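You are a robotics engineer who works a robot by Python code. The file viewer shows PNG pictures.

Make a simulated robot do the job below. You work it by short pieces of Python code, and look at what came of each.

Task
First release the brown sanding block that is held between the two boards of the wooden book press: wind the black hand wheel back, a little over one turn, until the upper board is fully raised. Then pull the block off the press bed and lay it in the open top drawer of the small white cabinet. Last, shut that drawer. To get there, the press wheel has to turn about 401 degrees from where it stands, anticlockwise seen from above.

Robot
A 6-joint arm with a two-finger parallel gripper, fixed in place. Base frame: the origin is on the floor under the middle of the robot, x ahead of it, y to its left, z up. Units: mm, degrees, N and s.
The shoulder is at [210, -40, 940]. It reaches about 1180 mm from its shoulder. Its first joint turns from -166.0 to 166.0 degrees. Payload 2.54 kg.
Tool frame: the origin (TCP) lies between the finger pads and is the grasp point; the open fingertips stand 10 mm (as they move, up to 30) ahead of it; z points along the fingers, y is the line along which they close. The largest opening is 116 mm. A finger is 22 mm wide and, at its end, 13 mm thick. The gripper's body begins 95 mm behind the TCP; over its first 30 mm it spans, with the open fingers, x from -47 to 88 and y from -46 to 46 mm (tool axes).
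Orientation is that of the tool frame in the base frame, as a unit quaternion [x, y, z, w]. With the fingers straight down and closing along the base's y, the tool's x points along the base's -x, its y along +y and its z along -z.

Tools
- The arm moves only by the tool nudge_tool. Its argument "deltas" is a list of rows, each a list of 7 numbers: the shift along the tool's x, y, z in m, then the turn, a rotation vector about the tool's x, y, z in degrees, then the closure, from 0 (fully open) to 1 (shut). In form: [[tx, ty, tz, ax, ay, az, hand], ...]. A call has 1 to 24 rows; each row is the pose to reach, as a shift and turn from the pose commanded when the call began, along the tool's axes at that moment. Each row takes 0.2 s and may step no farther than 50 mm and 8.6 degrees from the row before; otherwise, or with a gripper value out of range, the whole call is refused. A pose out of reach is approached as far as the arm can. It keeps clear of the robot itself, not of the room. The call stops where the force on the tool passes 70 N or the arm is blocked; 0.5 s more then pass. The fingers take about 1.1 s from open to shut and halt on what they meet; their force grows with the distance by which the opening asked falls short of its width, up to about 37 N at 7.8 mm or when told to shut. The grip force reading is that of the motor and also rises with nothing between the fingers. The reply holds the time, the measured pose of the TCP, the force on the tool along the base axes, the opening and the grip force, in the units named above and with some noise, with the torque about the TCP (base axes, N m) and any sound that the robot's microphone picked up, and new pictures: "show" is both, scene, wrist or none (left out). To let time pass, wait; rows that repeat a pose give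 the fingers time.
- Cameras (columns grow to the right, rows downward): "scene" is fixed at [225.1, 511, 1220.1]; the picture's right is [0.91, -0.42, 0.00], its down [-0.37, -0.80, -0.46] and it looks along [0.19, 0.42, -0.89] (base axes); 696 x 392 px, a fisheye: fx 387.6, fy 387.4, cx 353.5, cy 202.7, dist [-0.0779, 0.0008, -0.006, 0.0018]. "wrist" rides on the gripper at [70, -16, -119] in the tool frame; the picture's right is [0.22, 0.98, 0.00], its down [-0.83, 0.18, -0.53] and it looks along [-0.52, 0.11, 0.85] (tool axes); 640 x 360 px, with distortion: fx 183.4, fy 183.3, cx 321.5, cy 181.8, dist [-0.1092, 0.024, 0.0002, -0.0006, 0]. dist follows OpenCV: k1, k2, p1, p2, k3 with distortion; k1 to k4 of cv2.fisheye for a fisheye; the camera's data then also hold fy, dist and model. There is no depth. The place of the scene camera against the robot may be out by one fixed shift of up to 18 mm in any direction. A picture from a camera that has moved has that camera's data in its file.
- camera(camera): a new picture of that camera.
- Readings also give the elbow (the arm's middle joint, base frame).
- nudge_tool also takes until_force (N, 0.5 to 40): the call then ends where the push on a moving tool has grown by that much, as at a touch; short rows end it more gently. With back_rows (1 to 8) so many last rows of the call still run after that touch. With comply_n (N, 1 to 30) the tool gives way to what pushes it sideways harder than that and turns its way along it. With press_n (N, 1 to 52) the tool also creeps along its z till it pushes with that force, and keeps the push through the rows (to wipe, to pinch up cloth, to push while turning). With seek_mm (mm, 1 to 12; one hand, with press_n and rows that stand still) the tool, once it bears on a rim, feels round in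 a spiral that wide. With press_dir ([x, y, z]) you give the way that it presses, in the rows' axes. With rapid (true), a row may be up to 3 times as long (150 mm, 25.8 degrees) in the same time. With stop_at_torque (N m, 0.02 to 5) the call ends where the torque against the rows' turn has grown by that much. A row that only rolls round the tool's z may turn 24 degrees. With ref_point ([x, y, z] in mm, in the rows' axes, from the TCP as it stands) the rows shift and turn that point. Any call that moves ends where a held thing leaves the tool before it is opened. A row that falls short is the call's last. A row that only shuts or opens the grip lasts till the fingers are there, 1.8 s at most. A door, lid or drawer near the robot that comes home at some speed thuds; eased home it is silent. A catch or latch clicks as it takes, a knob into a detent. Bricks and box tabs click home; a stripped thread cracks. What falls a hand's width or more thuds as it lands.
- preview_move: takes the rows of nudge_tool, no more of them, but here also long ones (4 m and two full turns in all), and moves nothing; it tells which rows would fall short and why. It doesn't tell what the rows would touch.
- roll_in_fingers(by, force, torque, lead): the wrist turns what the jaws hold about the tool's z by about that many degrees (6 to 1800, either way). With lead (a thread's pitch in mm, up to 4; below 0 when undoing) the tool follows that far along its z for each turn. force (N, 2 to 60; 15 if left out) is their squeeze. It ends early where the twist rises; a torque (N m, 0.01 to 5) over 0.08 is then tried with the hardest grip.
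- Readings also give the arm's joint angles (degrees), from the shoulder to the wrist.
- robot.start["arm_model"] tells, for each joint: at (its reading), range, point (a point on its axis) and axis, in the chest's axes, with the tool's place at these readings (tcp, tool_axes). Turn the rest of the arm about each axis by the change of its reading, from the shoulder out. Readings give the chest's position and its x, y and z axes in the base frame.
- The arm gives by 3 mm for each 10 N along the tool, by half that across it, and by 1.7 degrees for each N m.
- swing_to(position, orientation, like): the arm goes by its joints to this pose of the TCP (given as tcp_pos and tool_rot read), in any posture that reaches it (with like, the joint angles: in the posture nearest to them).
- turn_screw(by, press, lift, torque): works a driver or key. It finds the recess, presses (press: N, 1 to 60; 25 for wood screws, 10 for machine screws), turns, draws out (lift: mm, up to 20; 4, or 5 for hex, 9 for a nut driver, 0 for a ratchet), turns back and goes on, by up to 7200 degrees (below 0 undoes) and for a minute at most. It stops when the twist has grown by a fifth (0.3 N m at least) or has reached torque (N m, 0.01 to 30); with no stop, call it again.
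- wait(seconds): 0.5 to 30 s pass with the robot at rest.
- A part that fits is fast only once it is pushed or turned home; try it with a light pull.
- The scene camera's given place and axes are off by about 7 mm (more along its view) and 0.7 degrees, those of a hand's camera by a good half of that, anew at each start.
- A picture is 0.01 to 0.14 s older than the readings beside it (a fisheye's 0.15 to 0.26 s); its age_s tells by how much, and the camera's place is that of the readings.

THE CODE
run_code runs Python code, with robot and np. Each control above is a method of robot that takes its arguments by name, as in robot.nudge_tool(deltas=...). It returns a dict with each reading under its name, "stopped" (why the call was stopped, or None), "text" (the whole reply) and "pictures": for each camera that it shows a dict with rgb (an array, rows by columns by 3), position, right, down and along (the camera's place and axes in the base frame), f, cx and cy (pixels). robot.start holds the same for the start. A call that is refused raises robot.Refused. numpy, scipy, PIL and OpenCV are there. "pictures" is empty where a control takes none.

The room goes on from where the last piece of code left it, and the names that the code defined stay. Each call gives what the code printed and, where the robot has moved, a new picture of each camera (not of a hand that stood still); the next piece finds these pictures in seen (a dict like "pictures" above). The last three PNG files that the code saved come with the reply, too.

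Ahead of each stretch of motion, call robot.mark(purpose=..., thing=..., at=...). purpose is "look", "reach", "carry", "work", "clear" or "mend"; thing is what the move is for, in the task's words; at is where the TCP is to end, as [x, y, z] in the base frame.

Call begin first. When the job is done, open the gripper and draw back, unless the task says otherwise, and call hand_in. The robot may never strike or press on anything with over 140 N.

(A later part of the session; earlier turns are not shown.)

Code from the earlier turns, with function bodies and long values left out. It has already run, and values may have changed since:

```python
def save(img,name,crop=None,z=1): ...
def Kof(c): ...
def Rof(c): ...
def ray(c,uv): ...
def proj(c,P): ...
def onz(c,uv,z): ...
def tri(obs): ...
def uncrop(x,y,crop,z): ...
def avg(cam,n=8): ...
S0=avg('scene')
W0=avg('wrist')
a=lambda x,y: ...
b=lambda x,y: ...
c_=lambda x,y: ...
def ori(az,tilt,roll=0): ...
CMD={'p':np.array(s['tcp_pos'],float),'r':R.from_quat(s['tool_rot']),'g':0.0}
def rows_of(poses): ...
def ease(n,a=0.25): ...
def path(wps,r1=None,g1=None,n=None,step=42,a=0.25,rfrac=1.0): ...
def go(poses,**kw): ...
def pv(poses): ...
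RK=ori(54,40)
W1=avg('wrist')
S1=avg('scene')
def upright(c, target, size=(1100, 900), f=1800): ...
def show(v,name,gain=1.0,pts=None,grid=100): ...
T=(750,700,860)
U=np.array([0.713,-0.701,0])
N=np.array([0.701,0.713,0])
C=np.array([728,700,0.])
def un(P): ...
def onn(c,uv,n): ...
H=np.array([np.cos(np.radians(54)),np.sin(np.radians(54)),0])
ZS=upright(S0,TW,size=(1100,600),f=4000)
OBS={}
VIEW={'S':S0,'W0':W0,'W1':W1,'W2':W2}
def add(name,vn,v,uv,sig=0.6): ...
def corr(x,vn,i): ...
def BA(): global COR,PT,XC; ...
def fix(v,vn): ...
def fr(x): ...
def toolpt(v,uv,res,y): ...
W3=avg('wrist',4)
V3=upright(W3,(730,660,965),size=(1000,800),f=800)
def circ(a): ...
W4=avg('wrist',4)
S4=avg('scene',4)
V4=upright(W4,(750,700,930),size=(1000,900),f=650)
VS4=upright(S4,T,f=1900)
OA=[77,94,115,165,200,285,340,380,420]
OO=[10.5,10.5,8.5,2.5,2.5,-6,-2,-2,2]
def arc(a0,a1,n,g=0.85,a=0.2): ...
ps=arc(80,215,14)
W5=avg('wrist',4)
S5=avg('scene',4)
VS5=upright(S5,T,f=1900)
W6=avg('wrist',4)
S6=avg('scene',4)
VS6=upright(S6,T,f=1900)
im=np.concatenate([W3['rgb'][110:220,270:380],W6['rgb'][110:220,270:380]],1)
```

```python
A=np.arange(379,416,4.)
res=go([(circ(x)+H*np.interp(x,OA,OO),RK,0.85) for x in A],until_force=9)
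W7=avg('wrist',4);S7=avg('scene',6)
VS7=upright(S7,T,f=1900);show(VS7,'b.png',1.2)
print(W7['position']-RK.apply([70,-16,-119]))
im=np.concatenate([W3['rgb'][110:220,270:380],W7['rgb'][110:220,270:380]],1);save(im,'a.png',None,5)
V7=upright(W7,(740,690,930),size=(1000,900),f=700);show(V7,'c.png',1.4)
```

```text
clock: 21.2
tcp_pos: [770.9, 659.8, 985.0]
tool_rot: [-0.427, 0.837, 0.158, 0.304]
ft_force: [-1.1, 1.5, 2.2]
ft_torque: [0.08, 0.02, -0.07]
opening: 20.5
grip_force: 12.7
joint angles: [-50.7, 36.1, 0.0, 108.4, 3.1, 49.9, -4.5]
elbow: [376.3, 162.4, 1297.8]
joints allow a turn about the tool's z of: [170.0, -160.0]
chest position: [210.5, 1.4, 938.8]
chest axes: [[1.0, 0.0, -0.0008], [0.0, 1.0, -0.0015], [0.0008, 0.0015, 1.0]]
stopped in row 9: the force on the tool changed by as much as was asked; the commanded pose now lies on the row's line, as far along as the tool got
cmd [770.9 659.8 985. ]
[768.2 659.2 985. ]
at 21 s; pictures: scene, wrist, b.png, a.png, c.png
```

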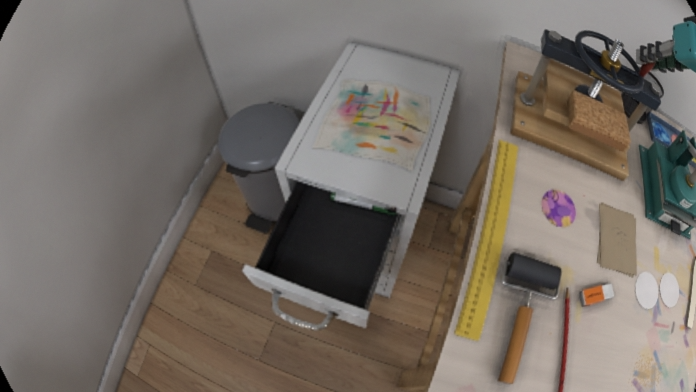

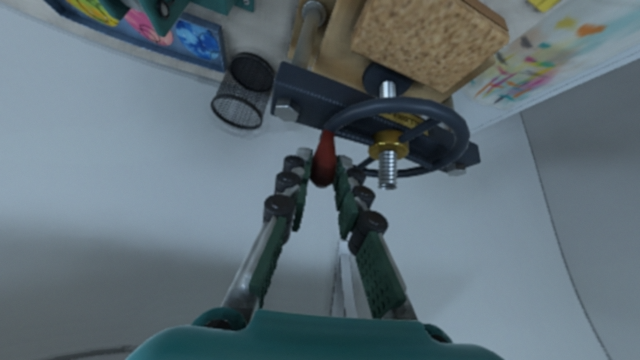

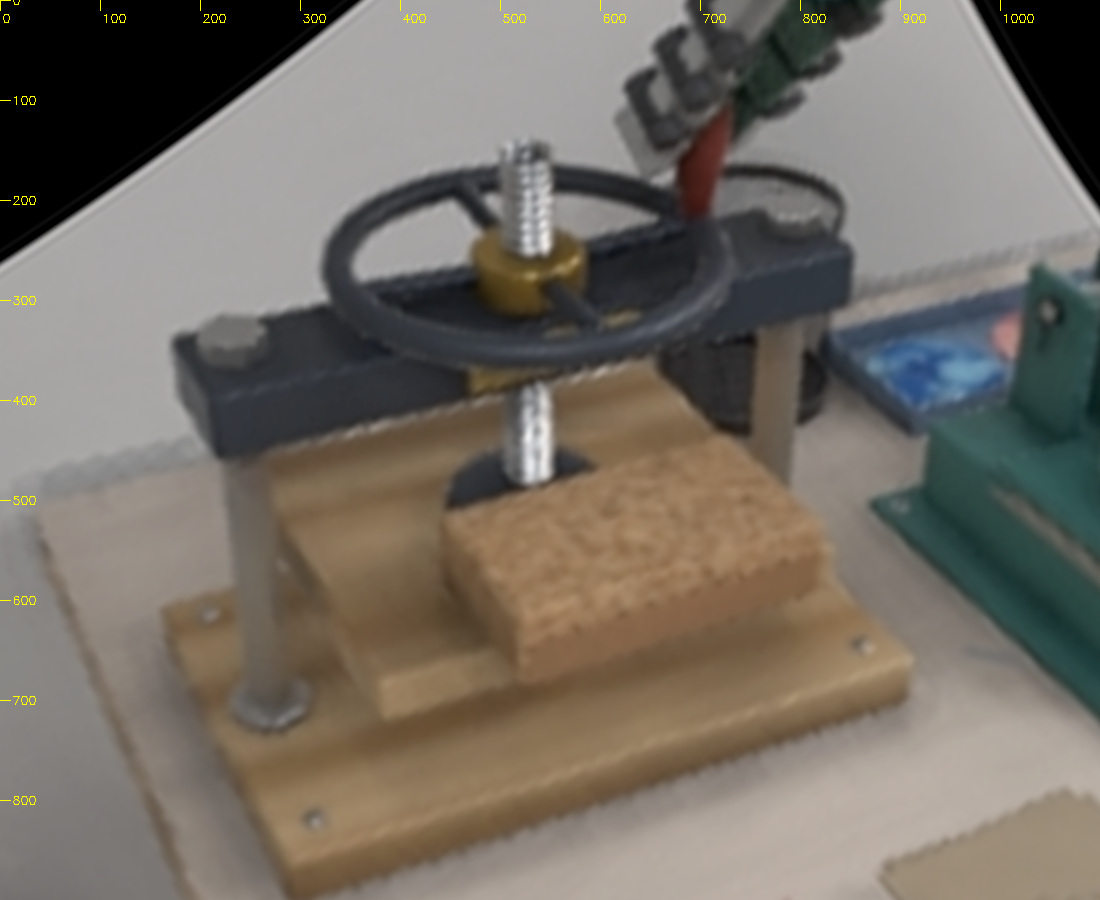

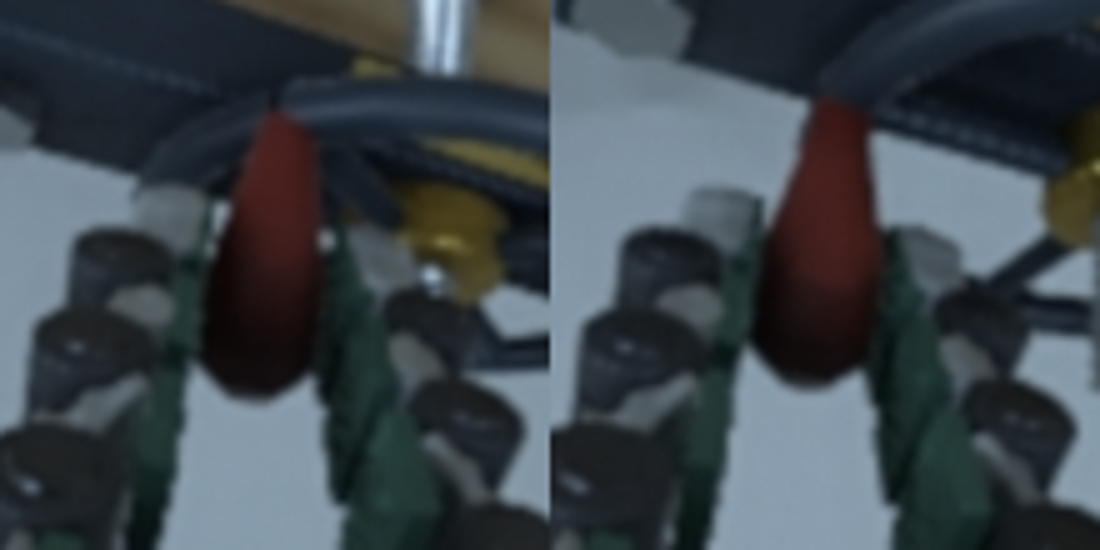

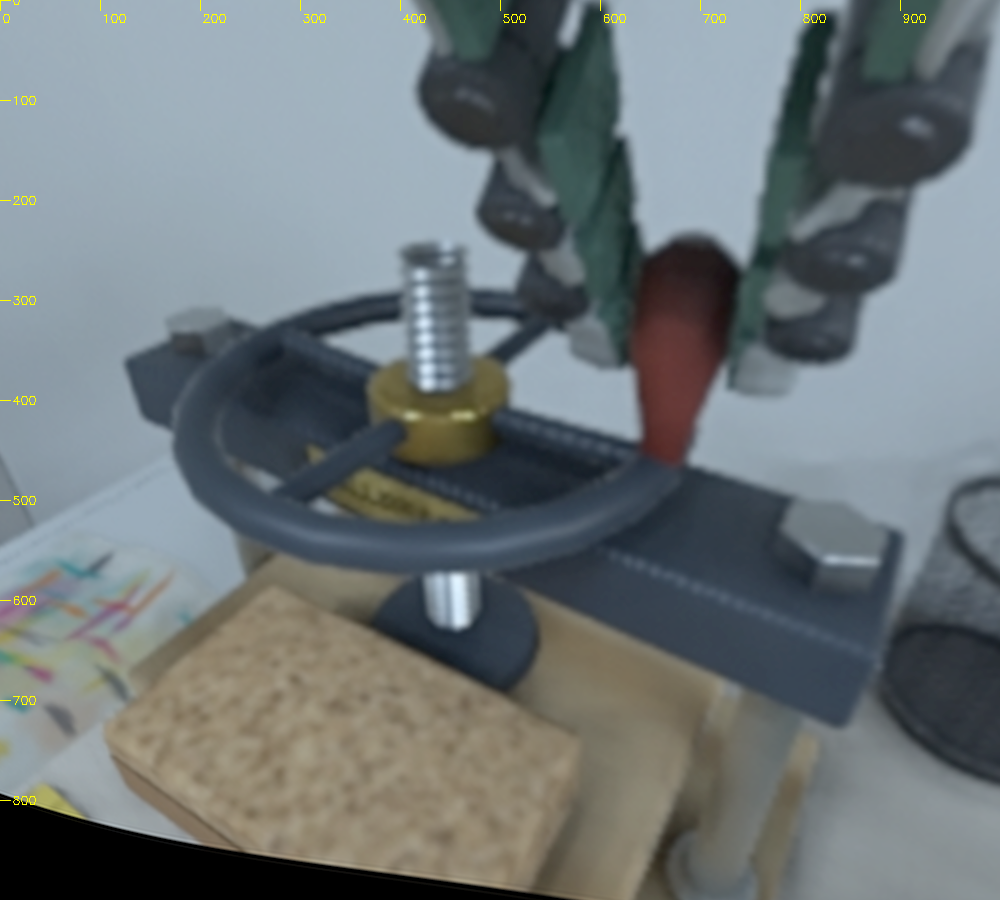

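```python
VIEW['W7']=W7
add('bolt L','W7',V7,(198,319),0.8);add('bolt R','W7',V7,(835,530),0.8);add('hubtop','W7',V7,(440,382),0.8);add('beam FL bot','W7',V7,(142,416),0.8);add('beam FR bot','W7',V7,(846,726),0.8)
for k,u,v in [('kb7',(663,455),(694,213)),('screwtop7',(434,252),(526,150)),('bFL7',(106,727),(523,628)),('bBL7',(272,588),(447,513)),('bBR7',(582,737),(727,434))]:
    add(k,'W7',V7,u,0.7);add(k,'S',VS7,v,0.7)
BA()
for k in('knobbase','kb7'):
    d=PT[k]-PT['hubtop'];print(np.hypot(d[0],d[1]),np.degrees(np.arctan2(d[1],d[0])))
for k in ['screwtop','screwtop7','bFL7','bBL7','bBR7','block FL top','block FR top','block BR top','block BL top','block FL bot','block FR bot','board FL bot','screw FL','screw FR']: print(k,PT[k],un(PT[k]))
Z=upright(fix(S7,'S'),(680,660,835),size=(1200,800),f=3500);show(Z,'a.png',1.3,grid=50)
```

```text
cost 17.07808663769407 n 411 scene [-11.29, 0.3, 1.27, 0.2, 0.2, -0.07] wrist [-0.57, -0.46, -0.04, 0.11, 0.31, -0.17]
S [-0.0, 0.0, -0.0, -0.0, 0.0, -0.0]
W0 [-0.12, 0.12, -0.04, 0.02, 0.03, 0.02]
W1 [-0.0, 0.58, -0.11, 0.07, 0.06, 0.02]
W2 [0.29, 0.02, 0.22, 0.0, -0.02, -0.03]
W3 [0.25, -0.33, 0.09, -0.03, -0.02, -0.02]
W4 [-0.79, -0.17, -0.3, -0.02, 0.02, 0.03]
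W7 [0.4, -0.18, 0.12, -0.04, -0.06, 0.02]
61.22097156141999 -84.56503104174958
61.78352974143058 -45.1392018364448
screwtop [727.6 704.7 968.1] [ -3.6   3.1 968.1]
screwtop7 [727.8 704.8 977. ] [ -3.5   3.3 977. ]
bFL7 [631.6 673.  869. ] [-49.8 -86.8 869. ]
bBL7 [672.7 712.3 872.9] [-48.1 -30.1 872.9]
bBR7 [750.  641.1 872.2] [ 57.  -26.5 872.2]
block FL top [631.1 671.6 858.4] [-49.2 -88.1 858.4]
block FR top [708.2 596.  860. ] [ 58.7 -88.  860. ]
block BR top [749.6 640.9 862.9] [ 56.8 -27.  862.9]
block BL top [671.4 713.  863.4] [-49.5 -30.4 863.4]
block FL bot [631.6 670.8 837. ] [-48.3 -88.4 837. ]
block FR bot [710.1 600.5 834.4] [ 57.  -83.5 834.4]
board FL bot [610.9 709.4 827.6] [-90.1 -75.4 827.6]
screw FL [611.6 737.1 787.5] [-109.1  -55.1  787.5]
screw FR [757.7 588.6 788.7] [ 99.3 -58.6 788.7]
at 21 s; pictures: a.png
```

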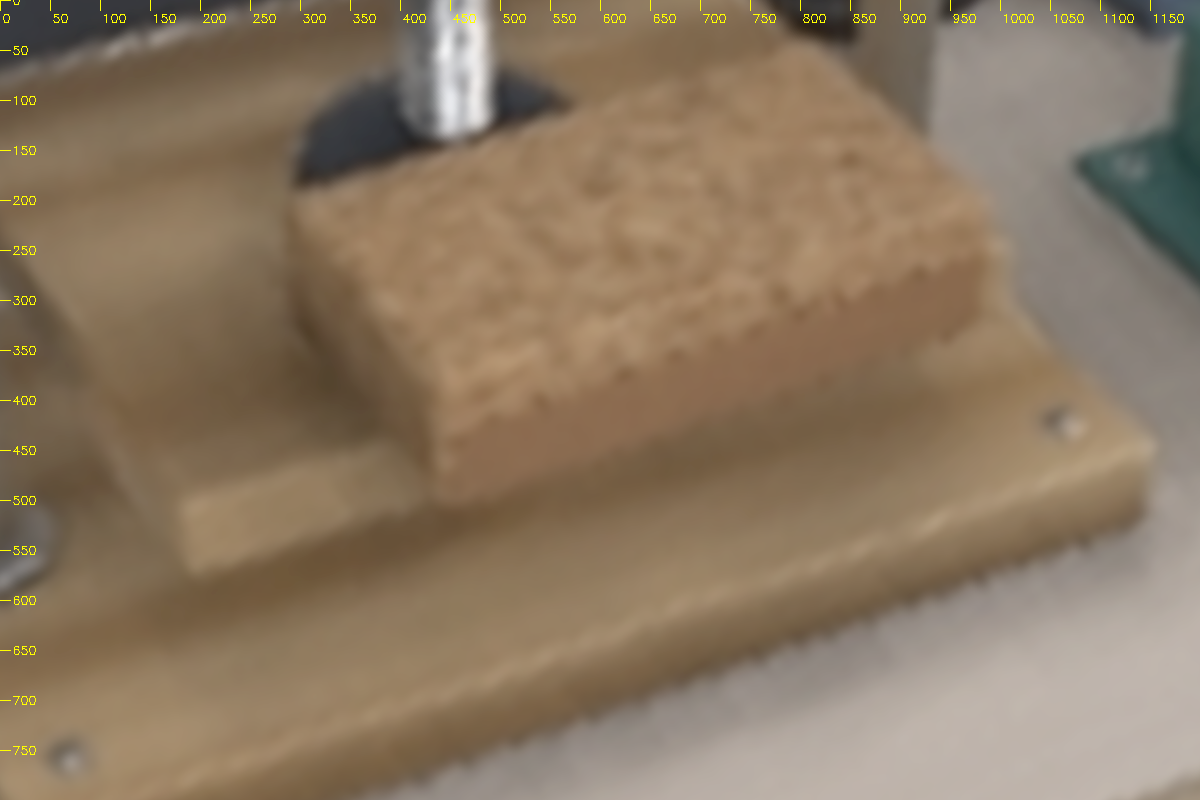

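```python
Sm=dict(S0);Sm['rgb']=np.mean([x['rgb'].astype(float) for x in (S0,S1,S4,S5,S6,S7)],0).astype(np.float32)
TD=(290,760,570)
DS=upright(fix(Sm,'S'),TD,size=(1100,1000),f=1900);DS['rgb']=np.clip(DS['rgb'],0,255)
D0=upright(fix(W0,'W0'),TD,size=(1100,1000),f=2200);D1=upright(fix(W1,'W1'),(340,800,570),size=(1100,800),f=1500)
show(DS,'a.png',2.2,grid=50);show(D0,'b.png',2.2,grid=50);show(D1,'c.png',2.2,grid=50)
print('lever tip',un(tri([(fix(W0,'W0'),c_(155,917)),(fix(W1,'W1'),(93,84))])[0]))
```

```text
lever tip [ 247.8 -210.   960.6]
at 21 s; pictures: a.png, b.png, c.png
```

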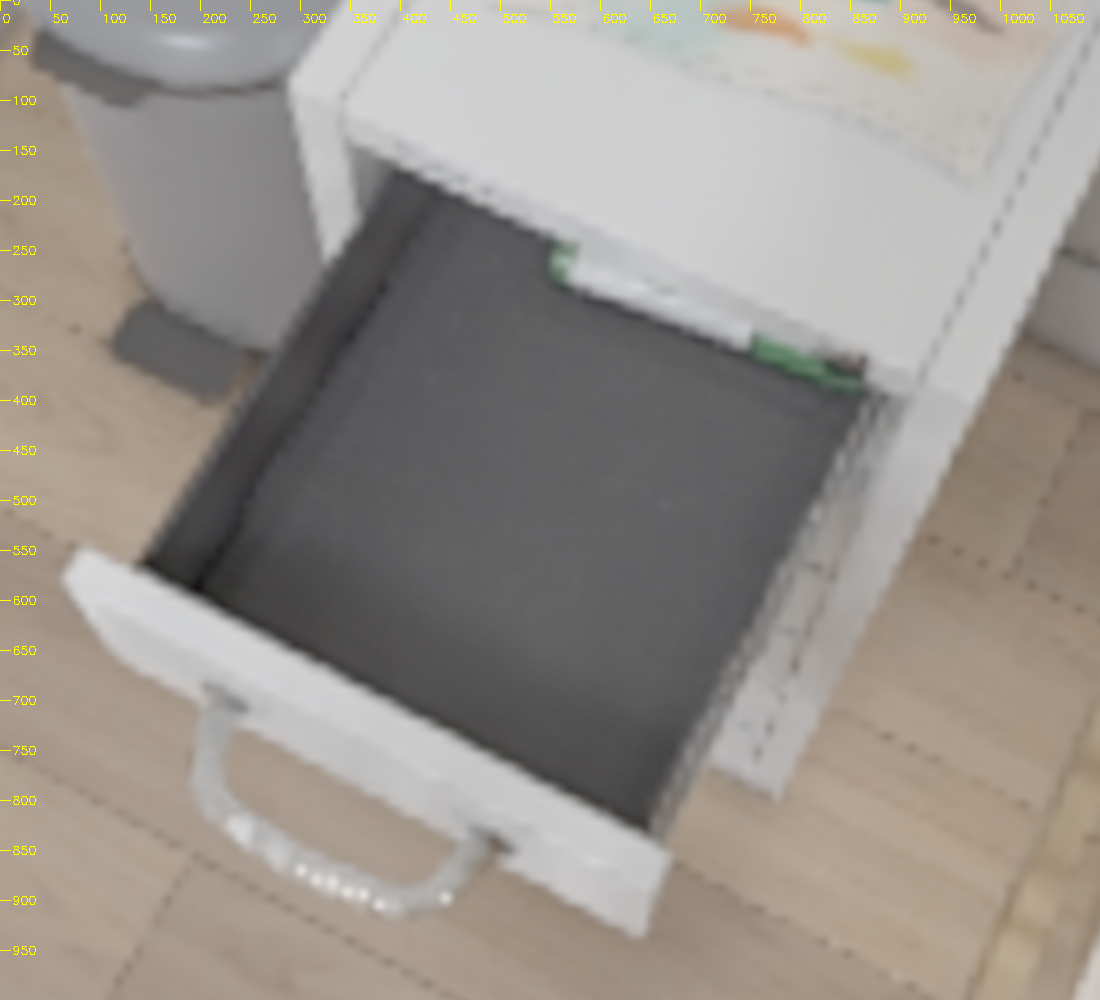

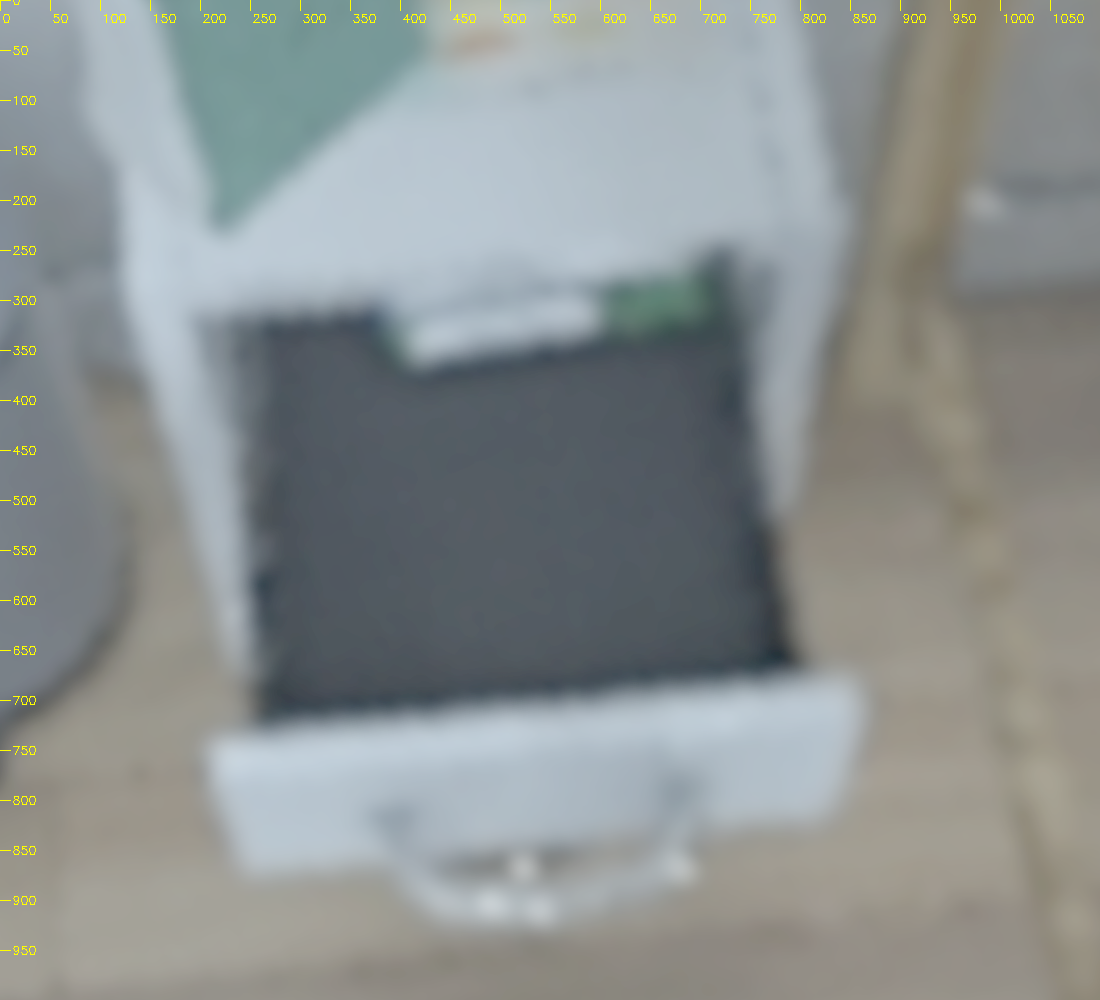

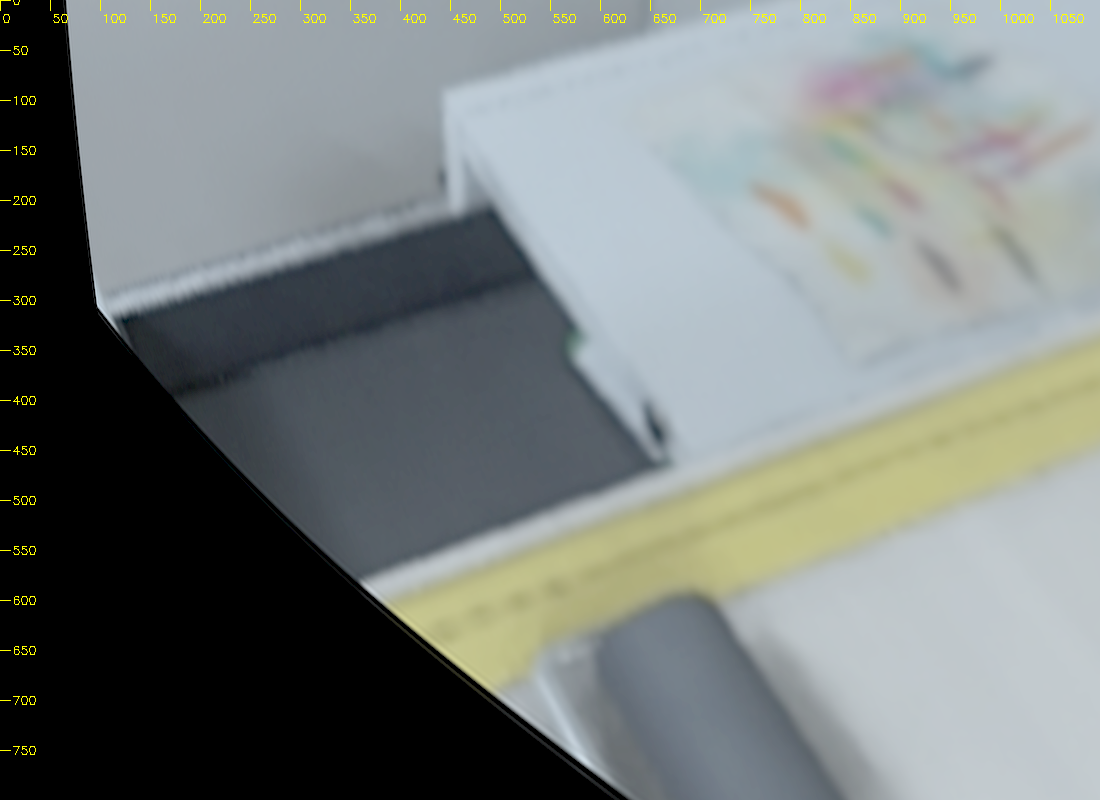

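```python
for k,u,v in [('front TL outer',(62,577),(207,765)),('front TL inner',(86,548),(205,738)),('front TR inner',(672,855),(858,675)),('front BL',(117,660),(245,877)),('front BR',(643,937),(832,820)),('handle L',(226,700),(392,817)),('handle R',(490,840),(680,785)),('marker cap start',(753,345),(603,312)),('marker end',(573,270),(410,352)),('cab FR',(975,400),(850,205))]:
    P,e=tri([(DS,u),(D0,v)]);print(k,P,un(P),e)
P,e=tri([(DS,(290,80)),(D1,(443,92))]);print('cabFL',un(P),e)
P,e=tri([(DS,(558,262)),(D1,(572,343))]);print('marker end',un(P),e)
def line2(v1,a1,b1,v2,a2,b2):
    n2=np.cross(ray(v2,a2),ray(v2,b2));out=[]
    for uv in (a1,b1):
        d=ray(v1,uv);t=((v2['position']-v1['position'])@n2)/(d@n2);out.append(un(v1['position']+t*d))
    return out
print('floor edge L',line2(DS,(200,585),(385,285),D1,(180,393),(520,275)))
print('wall top L',line2(DS,(148,562),(345,255),D1,(125,318),(490,207)))
for z in(565,): print('right wall',un(onz(DS,(648,830),z)),un(onz(DS,(865,400),z)))
for z in (545,560): print('handle bar',[un(onz(DS,q,z)) for q in [(240,828),(320,880),(400,902)]],[un(onz(D0,q,z)) for q in [(440,905),(540,905),(650,880)]])
```

```text
front TL outer [116.4 773.3 600.2] [-487.4 -376.5  600.2] [7.3, 7.2]
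front TL inner [125.4 784.5 592.2] [-488.9 -362.1  592.2] [6.4, 6.3]
front TR inner [287.7 616.6 602.8] [-255.5 -368.2  602.8] [0.1, 0.1]
front BL [114.4 772.  499.5] [-488.  -378.8  499.5] [0.3, 0.3]
front BR [280.7 608.6 491. ] [-254.8 -378.7  491. ] [1.9, 1.8]
handle L [156.1 727.8 549.1] [-427.2 -381.1  549.1] [1.1, 1.1]
handle R [233.9 651.3 547.6] [-318.1 -381.1  547.6] [3.4, 3.2]
marker cap start [390.4 811.3 540.2] [-318.7 -157.3  540.2] [0.1, 0.1]
marker end [336.2 877.  513.3] [-403.4 -148.4  513.3] [3.5, 3.3]
cab FR [424.9 722.1 651.8] [-231.6 -196.7  651.8] [1.1, 0.9]
cabFL [-506.  -181.3  626.8] [2.0, 1.5]
marker end [-406.2 -158.7  534.6] [3.6, 3.0]
floor edge L [array([-466.7, -342.3,  524.7]), array([-465.9, -196.7,  529.1])]
wall top L [array([-469.3, -355.7,  580.4]), array([-469. , -214.2,  579.5])]
right wall [-268.  -356.4  565. ] [-268. -171.  565.]
handle bar [array([-399.1, -419. ,  545. ]), array([-364.4, -421.9,  545. ]), array([-335.4, -415.6,  545. ])] [array([-413. , -415.4,  545. ]), array([-376.6, -419.8,  545. ]), array([-335.2, -415. ,  545. ])]
handle bar [array([-395.5, -420.7,  560. ]), array([-361.5, -423.5,  560. ]), array([-333.2, -417.3,  560. ])] [array([-412.9, -420.8,  560. ]), array([-377.1, -425.1,  560. ]), array([-336.5, -420.4,  560. ])]
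at 21 s; pictures: none, as the robot has not moved
```

```python
def W(u,n,z): return C+U*u+N*n+np.array([0,0,z])
AZ=float(np.degrees(np.arctan2(N[1],N[0])))
CMD['p']=np.array([769.0,659.3,985.3]);CMD['r']=RK
p0=CMD['p'].copy()
robot.mark(purpose='clear',thing='red knob of the black hand wheel',at=[float(v) for v in p0-H*50])
res=go([(p0,RK,0.62)])
robot.mark(purpose='reach',thing='brown sanding block',at=[float(v) for v in W(4,-62,866)])
ps=path([p0-H*45+[0,0,3],W(22,-125,955),W(4,-155,890)],ori(AZ,38),0.0,step=28)
n=len(ps)
ps=[(p,r,0.62*float(np.clip(1-(np.linalg.norm(p-p0)-35)/110,0,1))) for p,r,g in ps]
for p,r,g in ps: print(un(p),round(g,2))
res=go(ps)
W8=avg('wrist',8);S8=avg('scene',4)
V8=upright(W8,(690,665,835),size=(1300,900),f=1000);show(V8,'a.png',1.5,grid=50)
```

```text
clock: 22.1
tcp_pos: [771.2, 658.2, 985.1]
tool_rot: [-0.427, 0.837, 0.157, 0.304]
ft_force: [-0.9, 0.2, -1.0]
mean force: [-0.87, 1.08, 0.29]
ft_torque: [0.01, 0.03, 0.01]
opening: 44.0
grip_force: 0.3
joint angles: [-50.5, 36.1, 0.0, 108.4, 3.2, 50.0, -4.6]
elbow: [376.5, 163.0, 1301.6]
joints allow a turn about the tool's z of: [170.0, -160.0]
chest position: [210.5, 1.3, 938.8]
chest axes: [[1.0, -0.0001, -0.0008], [0.0001, 1.0, -0.0015], [0.0008, 0.0015, 1.0]]
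cmd [769.  659.3 985.3]
[ 59.7  -7.9 986.2] 0.62
[ 63.6 -26.3 987.8] 0.62
[ 63.3 -52.6 987.9] 0.52
[ 54.  -78.2 983.5] 0.38
[  39.6 -101.5  974.1] 0.23
[  25.  -121.   959.4] 0.1
[  14.5 -135.7  939.1] 0.0
[   8.2 -146.4  915.2] 0.0
[   5.1 -152.5  897.4] 0.0
[   4. -155.  890.] 0.0
clock: 24.5
tcp_pos: [625.0, 585.4, 889.9]
tool_rot: [-0.367, 0.871, 0.128, 0.302]
ft_force: [0.5, 0.4, 0.7]
ft_torque: [0.0, 0.04, -0.01]
opening: 115.9
grip_force: 0.2
joint angles: [-59.2, 26.6, 0.0, 130.1, -10.2, 52.9, 16.9]
elbow: [312.2, 132.2, 1336.1]
joints allow a turn about the tool's z of: [150.0, -190.0]
chest position: [210.4, 1.2, 938.9]
chest axes: [[1.0, 0.0, -0.0007], [0.0, 1.0, -0.0013], [0.0007, 0.0013, 1.0]]
cmd [622.2 586.7 890. ]
at 25 s; pictures: scene, wrist, a.png
```

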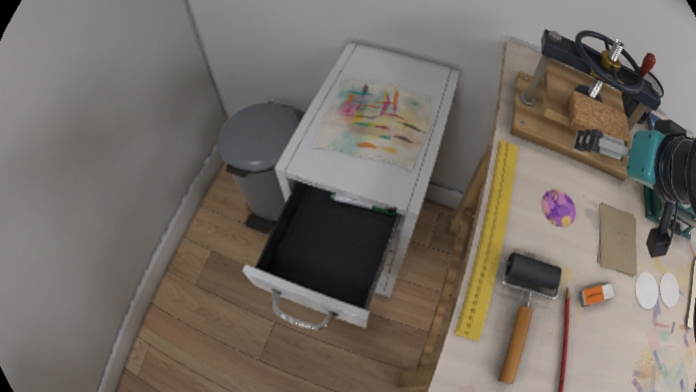

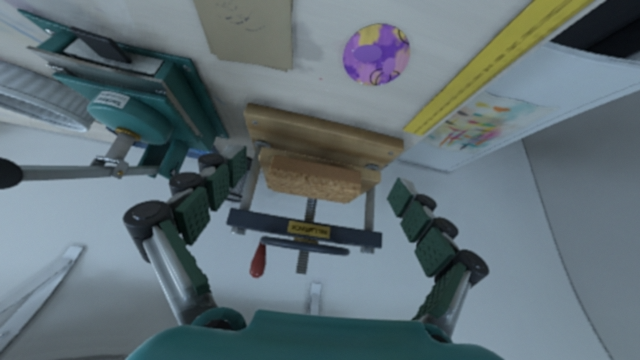

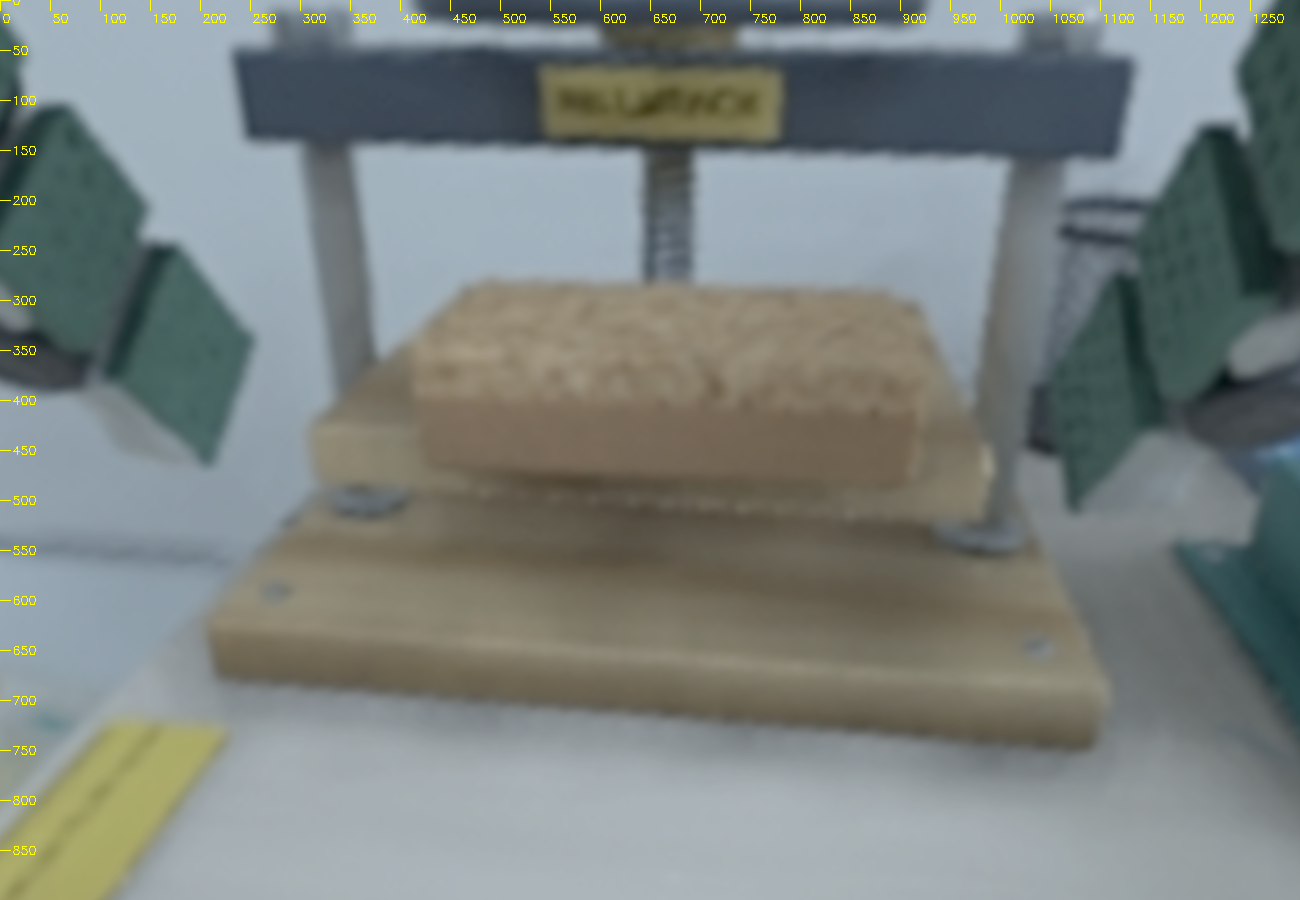

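```python
VIEW['W8']=W8
for k,uv in {'beam FL bot':(247,138),'beam FR bot':(1119,156),'screw FL':(275,591),'screw FR':(1037,648),'base FL bottom':(215,678),'base FR bottom':(1096,749),'rulerL':(112,721),'rulerR':(231,733),'green corner screw':(1213,552),'post R base':(982,537),'bBL7':(474,281),'bBR7':(897,293),'bFL7':(413,348)}.items(): add(k,'W8',V8,uv,0.9)
add('disc','W8',W8,(376.5,54.5),1)
Zn=upright(S7,(680,660,835),size=(1200,800),f=3500)
ZSf=Z
def addS(k,uv,sg=0.8): 
    OBS.setdefault(k,[]).append(('S',COR['S'][1].T@ray(ZSf,uv),sg))
for k,u,v in [('bFLbot8',(440,508),(423,467)),('bFRbot8',(978,320),(912,487)),('bFLmid8',(437,437),(417,399)),('bFRmid8',(985,252),(920,414)),('boardFLtop8',(178,505),(308,424)),('boardFLbot8',(195,578),(318,484))]:
    addS(k,u);add(k,'W8',V8,v,0.8)
BA()
for k in ['bFL7','bBL7','bBR7','bFLbot8','bFRbot8','bFLmid8','bFRmid8','boardFLtop8','boardFLbot8','screw FL','screw FR','beam FL bot','beam FR bot','hubtop']: print(k,PT[k],un(PT[k]))
V8f=fix(V8,'W8')
print('visible bed to',un(onz(V8f,(650,503),788)))
tcp8=W8['position']-CMD['r'].apply([70,-16,-119]);print('tcp from camera',un(tcp8),'cmd',un(CMD['p']))
# finger tips in the tool frame, assuming they lie at z=+10
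for uv in [(254,340),(210,466),(1048,385),(1073,513)]:
    p=CMD['r'].inv().apply(V8f['position']-tcp8);d=CMD['r'].inv().apply(ray(V8f,uv));print(uv,p+d*(10-p[2])/d[2])
ZZ=upright(fix(W8,'W8'),W(4,-80,860),size=(1300,600),f=1900);show(ZZ,'a.png',1.5,grid=50)
```

```text
cost 24.5884586895 n 495 scene [-12.35, 0.47, 2.49, 0.17, 0.29, -0.04] wrist [-0.2, -0.36, 0.27, 0.15, 0.33, -0.15]
S [0.0, 0.0, -0.0, 0.0, 0.0, 0.0]
W0 [-0.17, 0.08, -0.07, 0.01, 0.04, 0.02]
W1 [-0.36, 0.27, -0.0, 0.06, 0.09, 0.03]
W2 [0.1, -0.17, 0.14, -0.0, 0.01, -0.03]
W3 [0.11, -0.41, -0.05, -0.04, -0.01, -0.01]
W4 [-0.83, -0.17, -0.41, -0.02, 0.02, 0.03]
W7 [0.29, -0.31, 0.15, -0.05, -0.04, 0.02]
W8 [1.17, 0.81, 0.17, 0.02, -0.08, -0.0]
bFL7 [631.4 672.8 870.3] [-49.8 -87.1 870.3]
bBL7 [671.6 713.5 871.9] [-49.6 -29.9 871.9]
bBR7 [750.  641.6 871.2] [ 56.6 -26.2 871.2]
bFLbot8 [631.5 673.4 844. ] [-50.2 -86.6 844. ]
bFRbot8 [709.1 599.2 844.5] [ 57.2 -85.1 844.5]
bFLmid8 [631.5 673.4 860. ] [-50.2 -86.7 860. ]
bFRmid8 [707.2 598.4 861.8] [ 56.4 -87.  861.8]
boardFLtop8 [621.2 716.6 842.4] [-87.8 -63.  842.4]
boardFLbot8 [620.9 714.6 826.7] [-86.6 -64.6 826.7]
screw FL [611.2 737.9 786.7] [-109.8  -54.9  786.7]
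screw FR [757.6 589.5 787.1] [ 98.6 -58.1 787.1]
beam FL bot [633.9 770.4 905.5] [-116.5  -15.8  905.5]
beam FR bot [793.5 611.4 905.3] [108.8 -17.2 905.3]
hubtop [727.1 705.8 941.6] [ -4.7   3.5 941.6]
visible bed to [ -9.8   9.1 788. ]
tcp from camera [   6.1 -155.   889.1] cmd [   4. -155.  890.]
(254, 340) [-14.1  62.9  10. ]
(210, 466) [ 8.4 63.4 10. ]
(1048, 385) [-11.5 -58.9  10. ]
(1073, 513) [  8.8 -60.3  10. ]
at 25 s; pictures: a.png
```

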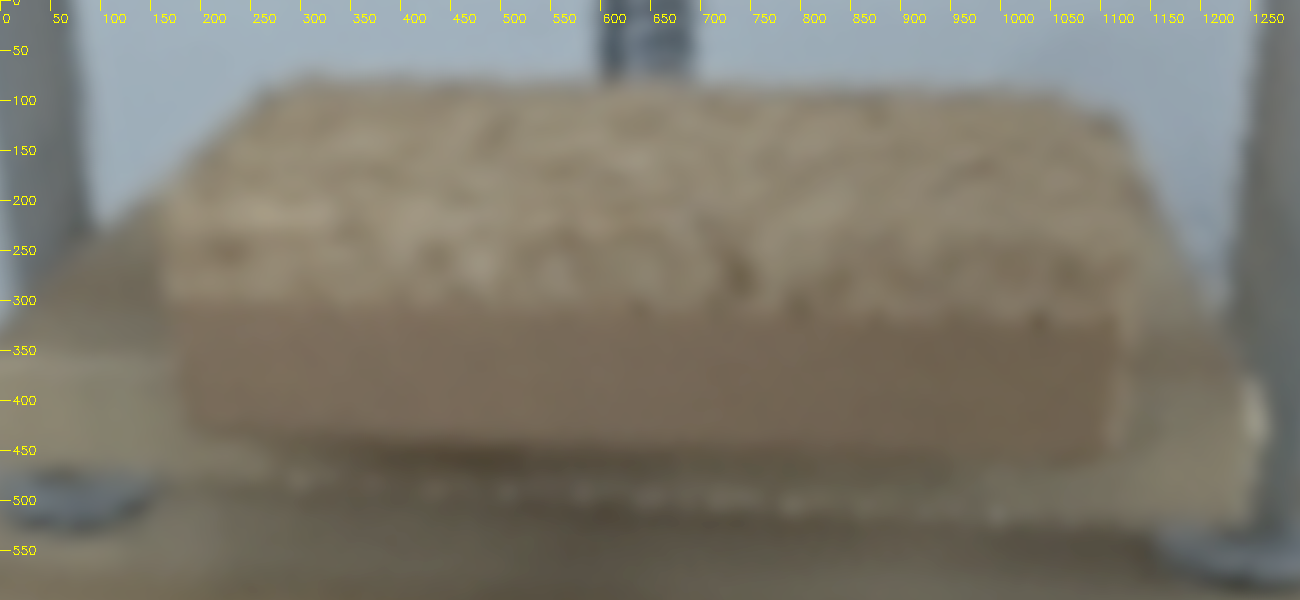

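```python
RB=ori(AZ+0.4,20)
res=go(path([W(3.2,-108,874)],RB,0.0,n=5))
W9=avg('wrist',6)
tcp9=W9['position']-RB.apply([70,-16,-119]);print('tcp from camera',un(tcp9),'cmd',un(CMD['p']))
V9=upright(W9,W(3,-90,860),size=(1300,900),f=1000);show(V9,'a.png',1.5,grid=50)
```

```text
clock: 25.9
tcp_pos: [655.0, 622.6, 875.3]
tool_rot: [-0.383, 0.908, 0.068, 0.159]
ft_force: [0.2, 0.6, -0.4]
ft_torque: [-0.05, 0.05, 0.0]
opening: 115.9
grip_force: 0.1
joint angles: [-57.2, 36.8, 0.0, 118.7, -4.0, 70.4, 12.1]
elbow: [355.9, 182.9, 1295.7]
joints allow a turn about the tool's z of: [160.0, -180.0]
chest position: [210.4, 1.5, 938.8]
chest axes: [[1.0, 0.0, -0.0008], [0.0, 1.0, -0.0016], [0.0008, 0.0016, 1.0]]
cmd [654.6 620.8 874. ]
tcp from camera [   2.3 -108.1  876.7] cmd [   3.2 -108.   874. ]
at 26 s; pictures: scene, wrist, a.png
```

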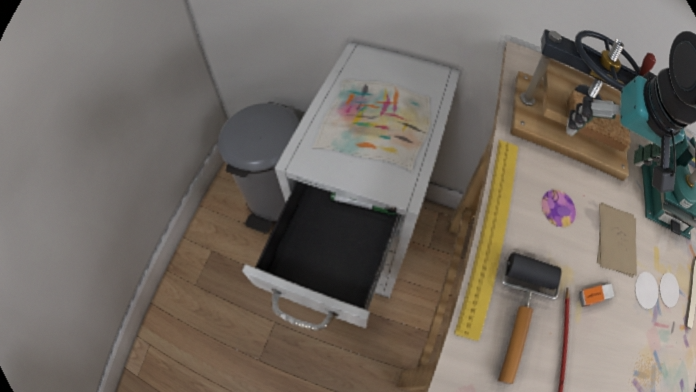

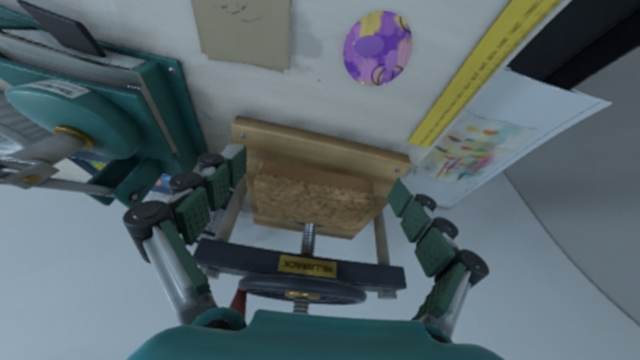

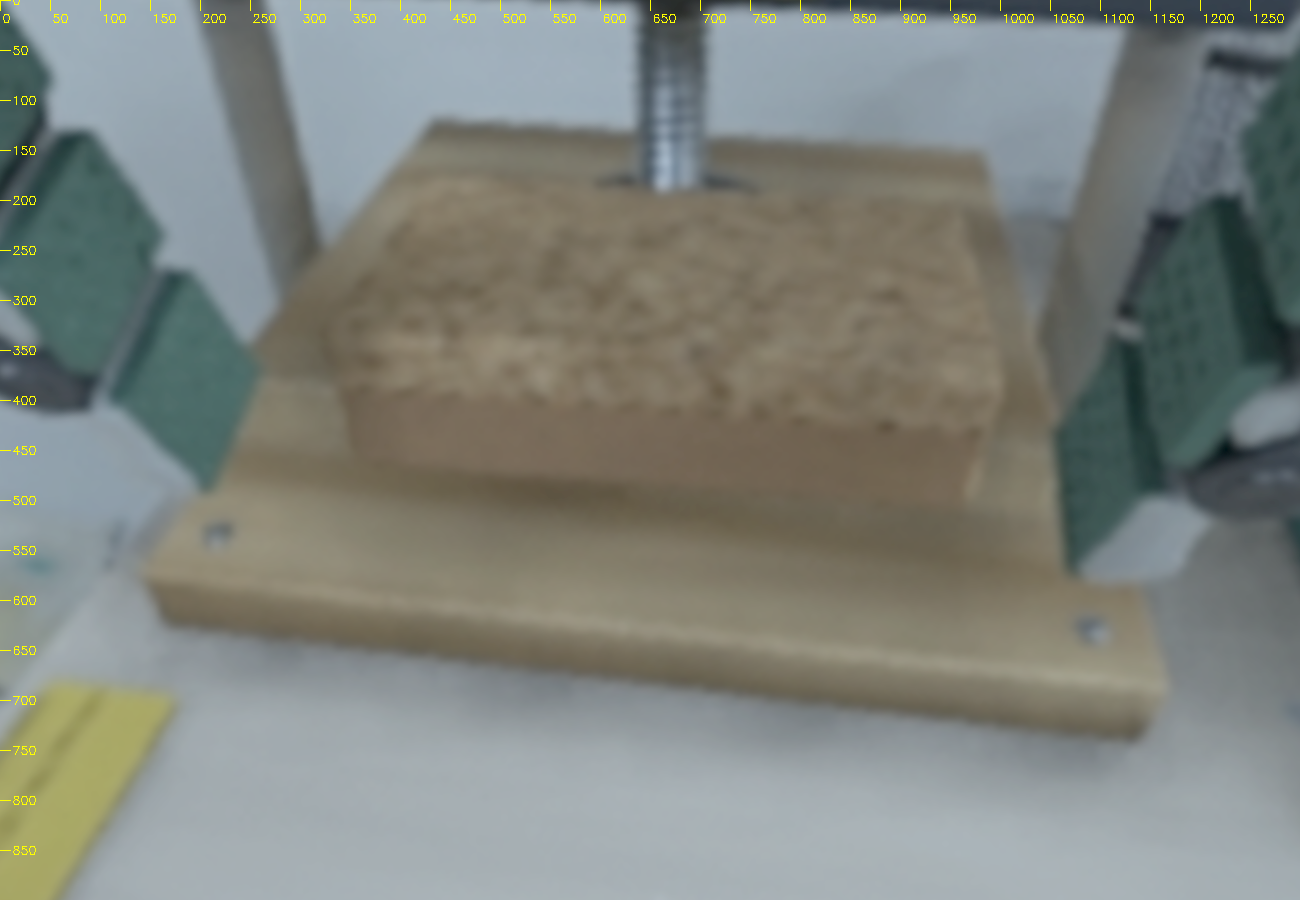

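```python
VIEW['W9']=W9
for k,uv in {'screw FL':(217,534),'screw FR':(1093,630),'base FL bottom':(167,624),'base FR bottom':(1140,742),'rulerL':(52,679),'rulerR':(178,696),'bFLbot8':(358,462),'bFRbot8':(974,503),'bFLmid8':(342,392),'bFRmid8':(992,432)}.items(): add(k,'W9',V9,uv,0.9)
add('disc','W9',W9,(377.5,48),1.5)
BA()
V9f=fix(V9,'W9')
for k in ['bFLbot8','bFRbot8','bFLmid8','bFRmid8','boardFLtop8']: print(k,un(PT[k]))
for uv in [(262,368),(208,492),(1056,435),(1072,575)]:
    d=ray(V9f,uv);zt=RB.apply([0,0,1.])
    print(uv,[un(V9f['position']+d*((tcp9+zt*h-V9f['position'])@zt)/(d@zt)) for h in (5,10)])
```

```text
cost 27.38594630352214 n 534 scene [-10.82, 1.5, 2.3, 0.21, 0.32, -0.02] wrist [-0.33, -0.29, 1.64, 0.09, 0.38, -0.13]
S [0.0, -0.0, -0.0, 0.0, 0.0, -0.0]
W0 [-0.15, 0.21, -0.02, 0.03, 0.03, 0.04]
W1 [-0.22, 0.32, 0.01, 0.08, 0.09, 0.02]
W2 [0.11, -0.1, 0.3, 0.01, 0.01, -0.03]
W3 [0.1, -0.34, 0.1, -0.03, -0.01, -0.01]
W4 [-0.94, -0.1, -0.22, -0.02, 0.02, 0.03]
W7 [0.23, -0.23, 0.31, -0.04, -0.04, 0.02]
W8 [1.08, 0.88, 0.55, 0.05, -0.07, -0.0]
W9 [-0.01, -0.56, -1.84, -0.08, -0.0, 0.01]
bFLbot8 [-50.6 -85.7 844.6]
bFRbot8 [ 57.4 -82.2 844.1]
bFLmid8 [-50.5 -85.6 860.3]
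bFRmid8 [ 56.4 -84.6 861.7]
boardFLtop8 [-88.1 -61.8 842.9]
(262, 368) [array([-54.7, -99.8, 874.6]), array([-57.8, -95.1, 871. ])]
(208, 492) [array([ -55.6, -119.7,  867.3]), array([ -58.7, -115.8,  863.4])]
(1056, 435) [array([  60.7, -100. ,  874.2]), array([ 62.4, -95.2, 870.6])]
(1072, 575) [array([  61.2, -119.6,  867.1]), array([  62.9, -115.7,  863.2])]
at 26 s; pictures: none, as the robot has not moved
```

```python
GB=W(3.5,-58,863.5)
res=go(path([GB],RB,0.0,n=6))
if res['stopped'] is None and np.linalg.norm(res['ft_force'])<5:
    res=go([(GB,RB,0.2)])
W10=avg('wrist',4);S10=avg('scene',4)
V10=upright(W10,W(3,-60,860),size=(1300,900),f=900);show(V10,'a.png',1.5,grid=50)
show(upright(S10,T,f=1900),'b.png',1.2)
```

```text
clock: 27.4
tcp_pos: [691.9, 657.6, 863.4]
tool_rot: [-0.383, 0.908, 0.068, 0.159]
ft_force: [0.2, 1.0, 0.0]
ft_torque: [-0.01, -0.03, -0.01]
opening: 115.9
grip_force: 0.1
joint angles: [-56.3, 43.3, 0.0, 115.2, -3.7, 70.3, 11.3]
elbow: [375.6, 215.3, 1267.3]
joints allow a turn about the tool's z of: [160.0, -180.0]
chest position: [210.5, 1.6, 938.8]
chest axes: [[1.0, 0.0, -0.0008], [0.0, 1.0, -0.0017], [0.0008, 0.0017, 1.0]]
cmd [689.8 656.2 863.5]
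clock: 28.4
tcp_pos: [691.6, 656.9, 863.9]
tool_rot: [-0.383, 0.908, 0.068, 0.159]
ft_force: [0.1, -0.6, 3.0]
mean force: [0.01, -0.46, 1.28]
ft_torque: [0.0, -0.03, -0.03]
opening: 110.1
grip_force: 37.1
joint angles: [-56.3, 43.3, 0.0, 115.1, -3.7, 70.3, 11.3]
elbow: [375.6, 215.3, 1267.3]
joints allow a turn about the tool's z of: [160.0, -180.0]
chest position: [210.4, 1.4, 938.9]
chest axes: [[1.0, 0.0, -0.0008], [0.0, 1.0, -0.0015], [0.0008, 0.0015, 1.0]]
cmd [689.8 656.2 863.5]
at 28 s; pictures: scene, wrist, a.png, b.png
```

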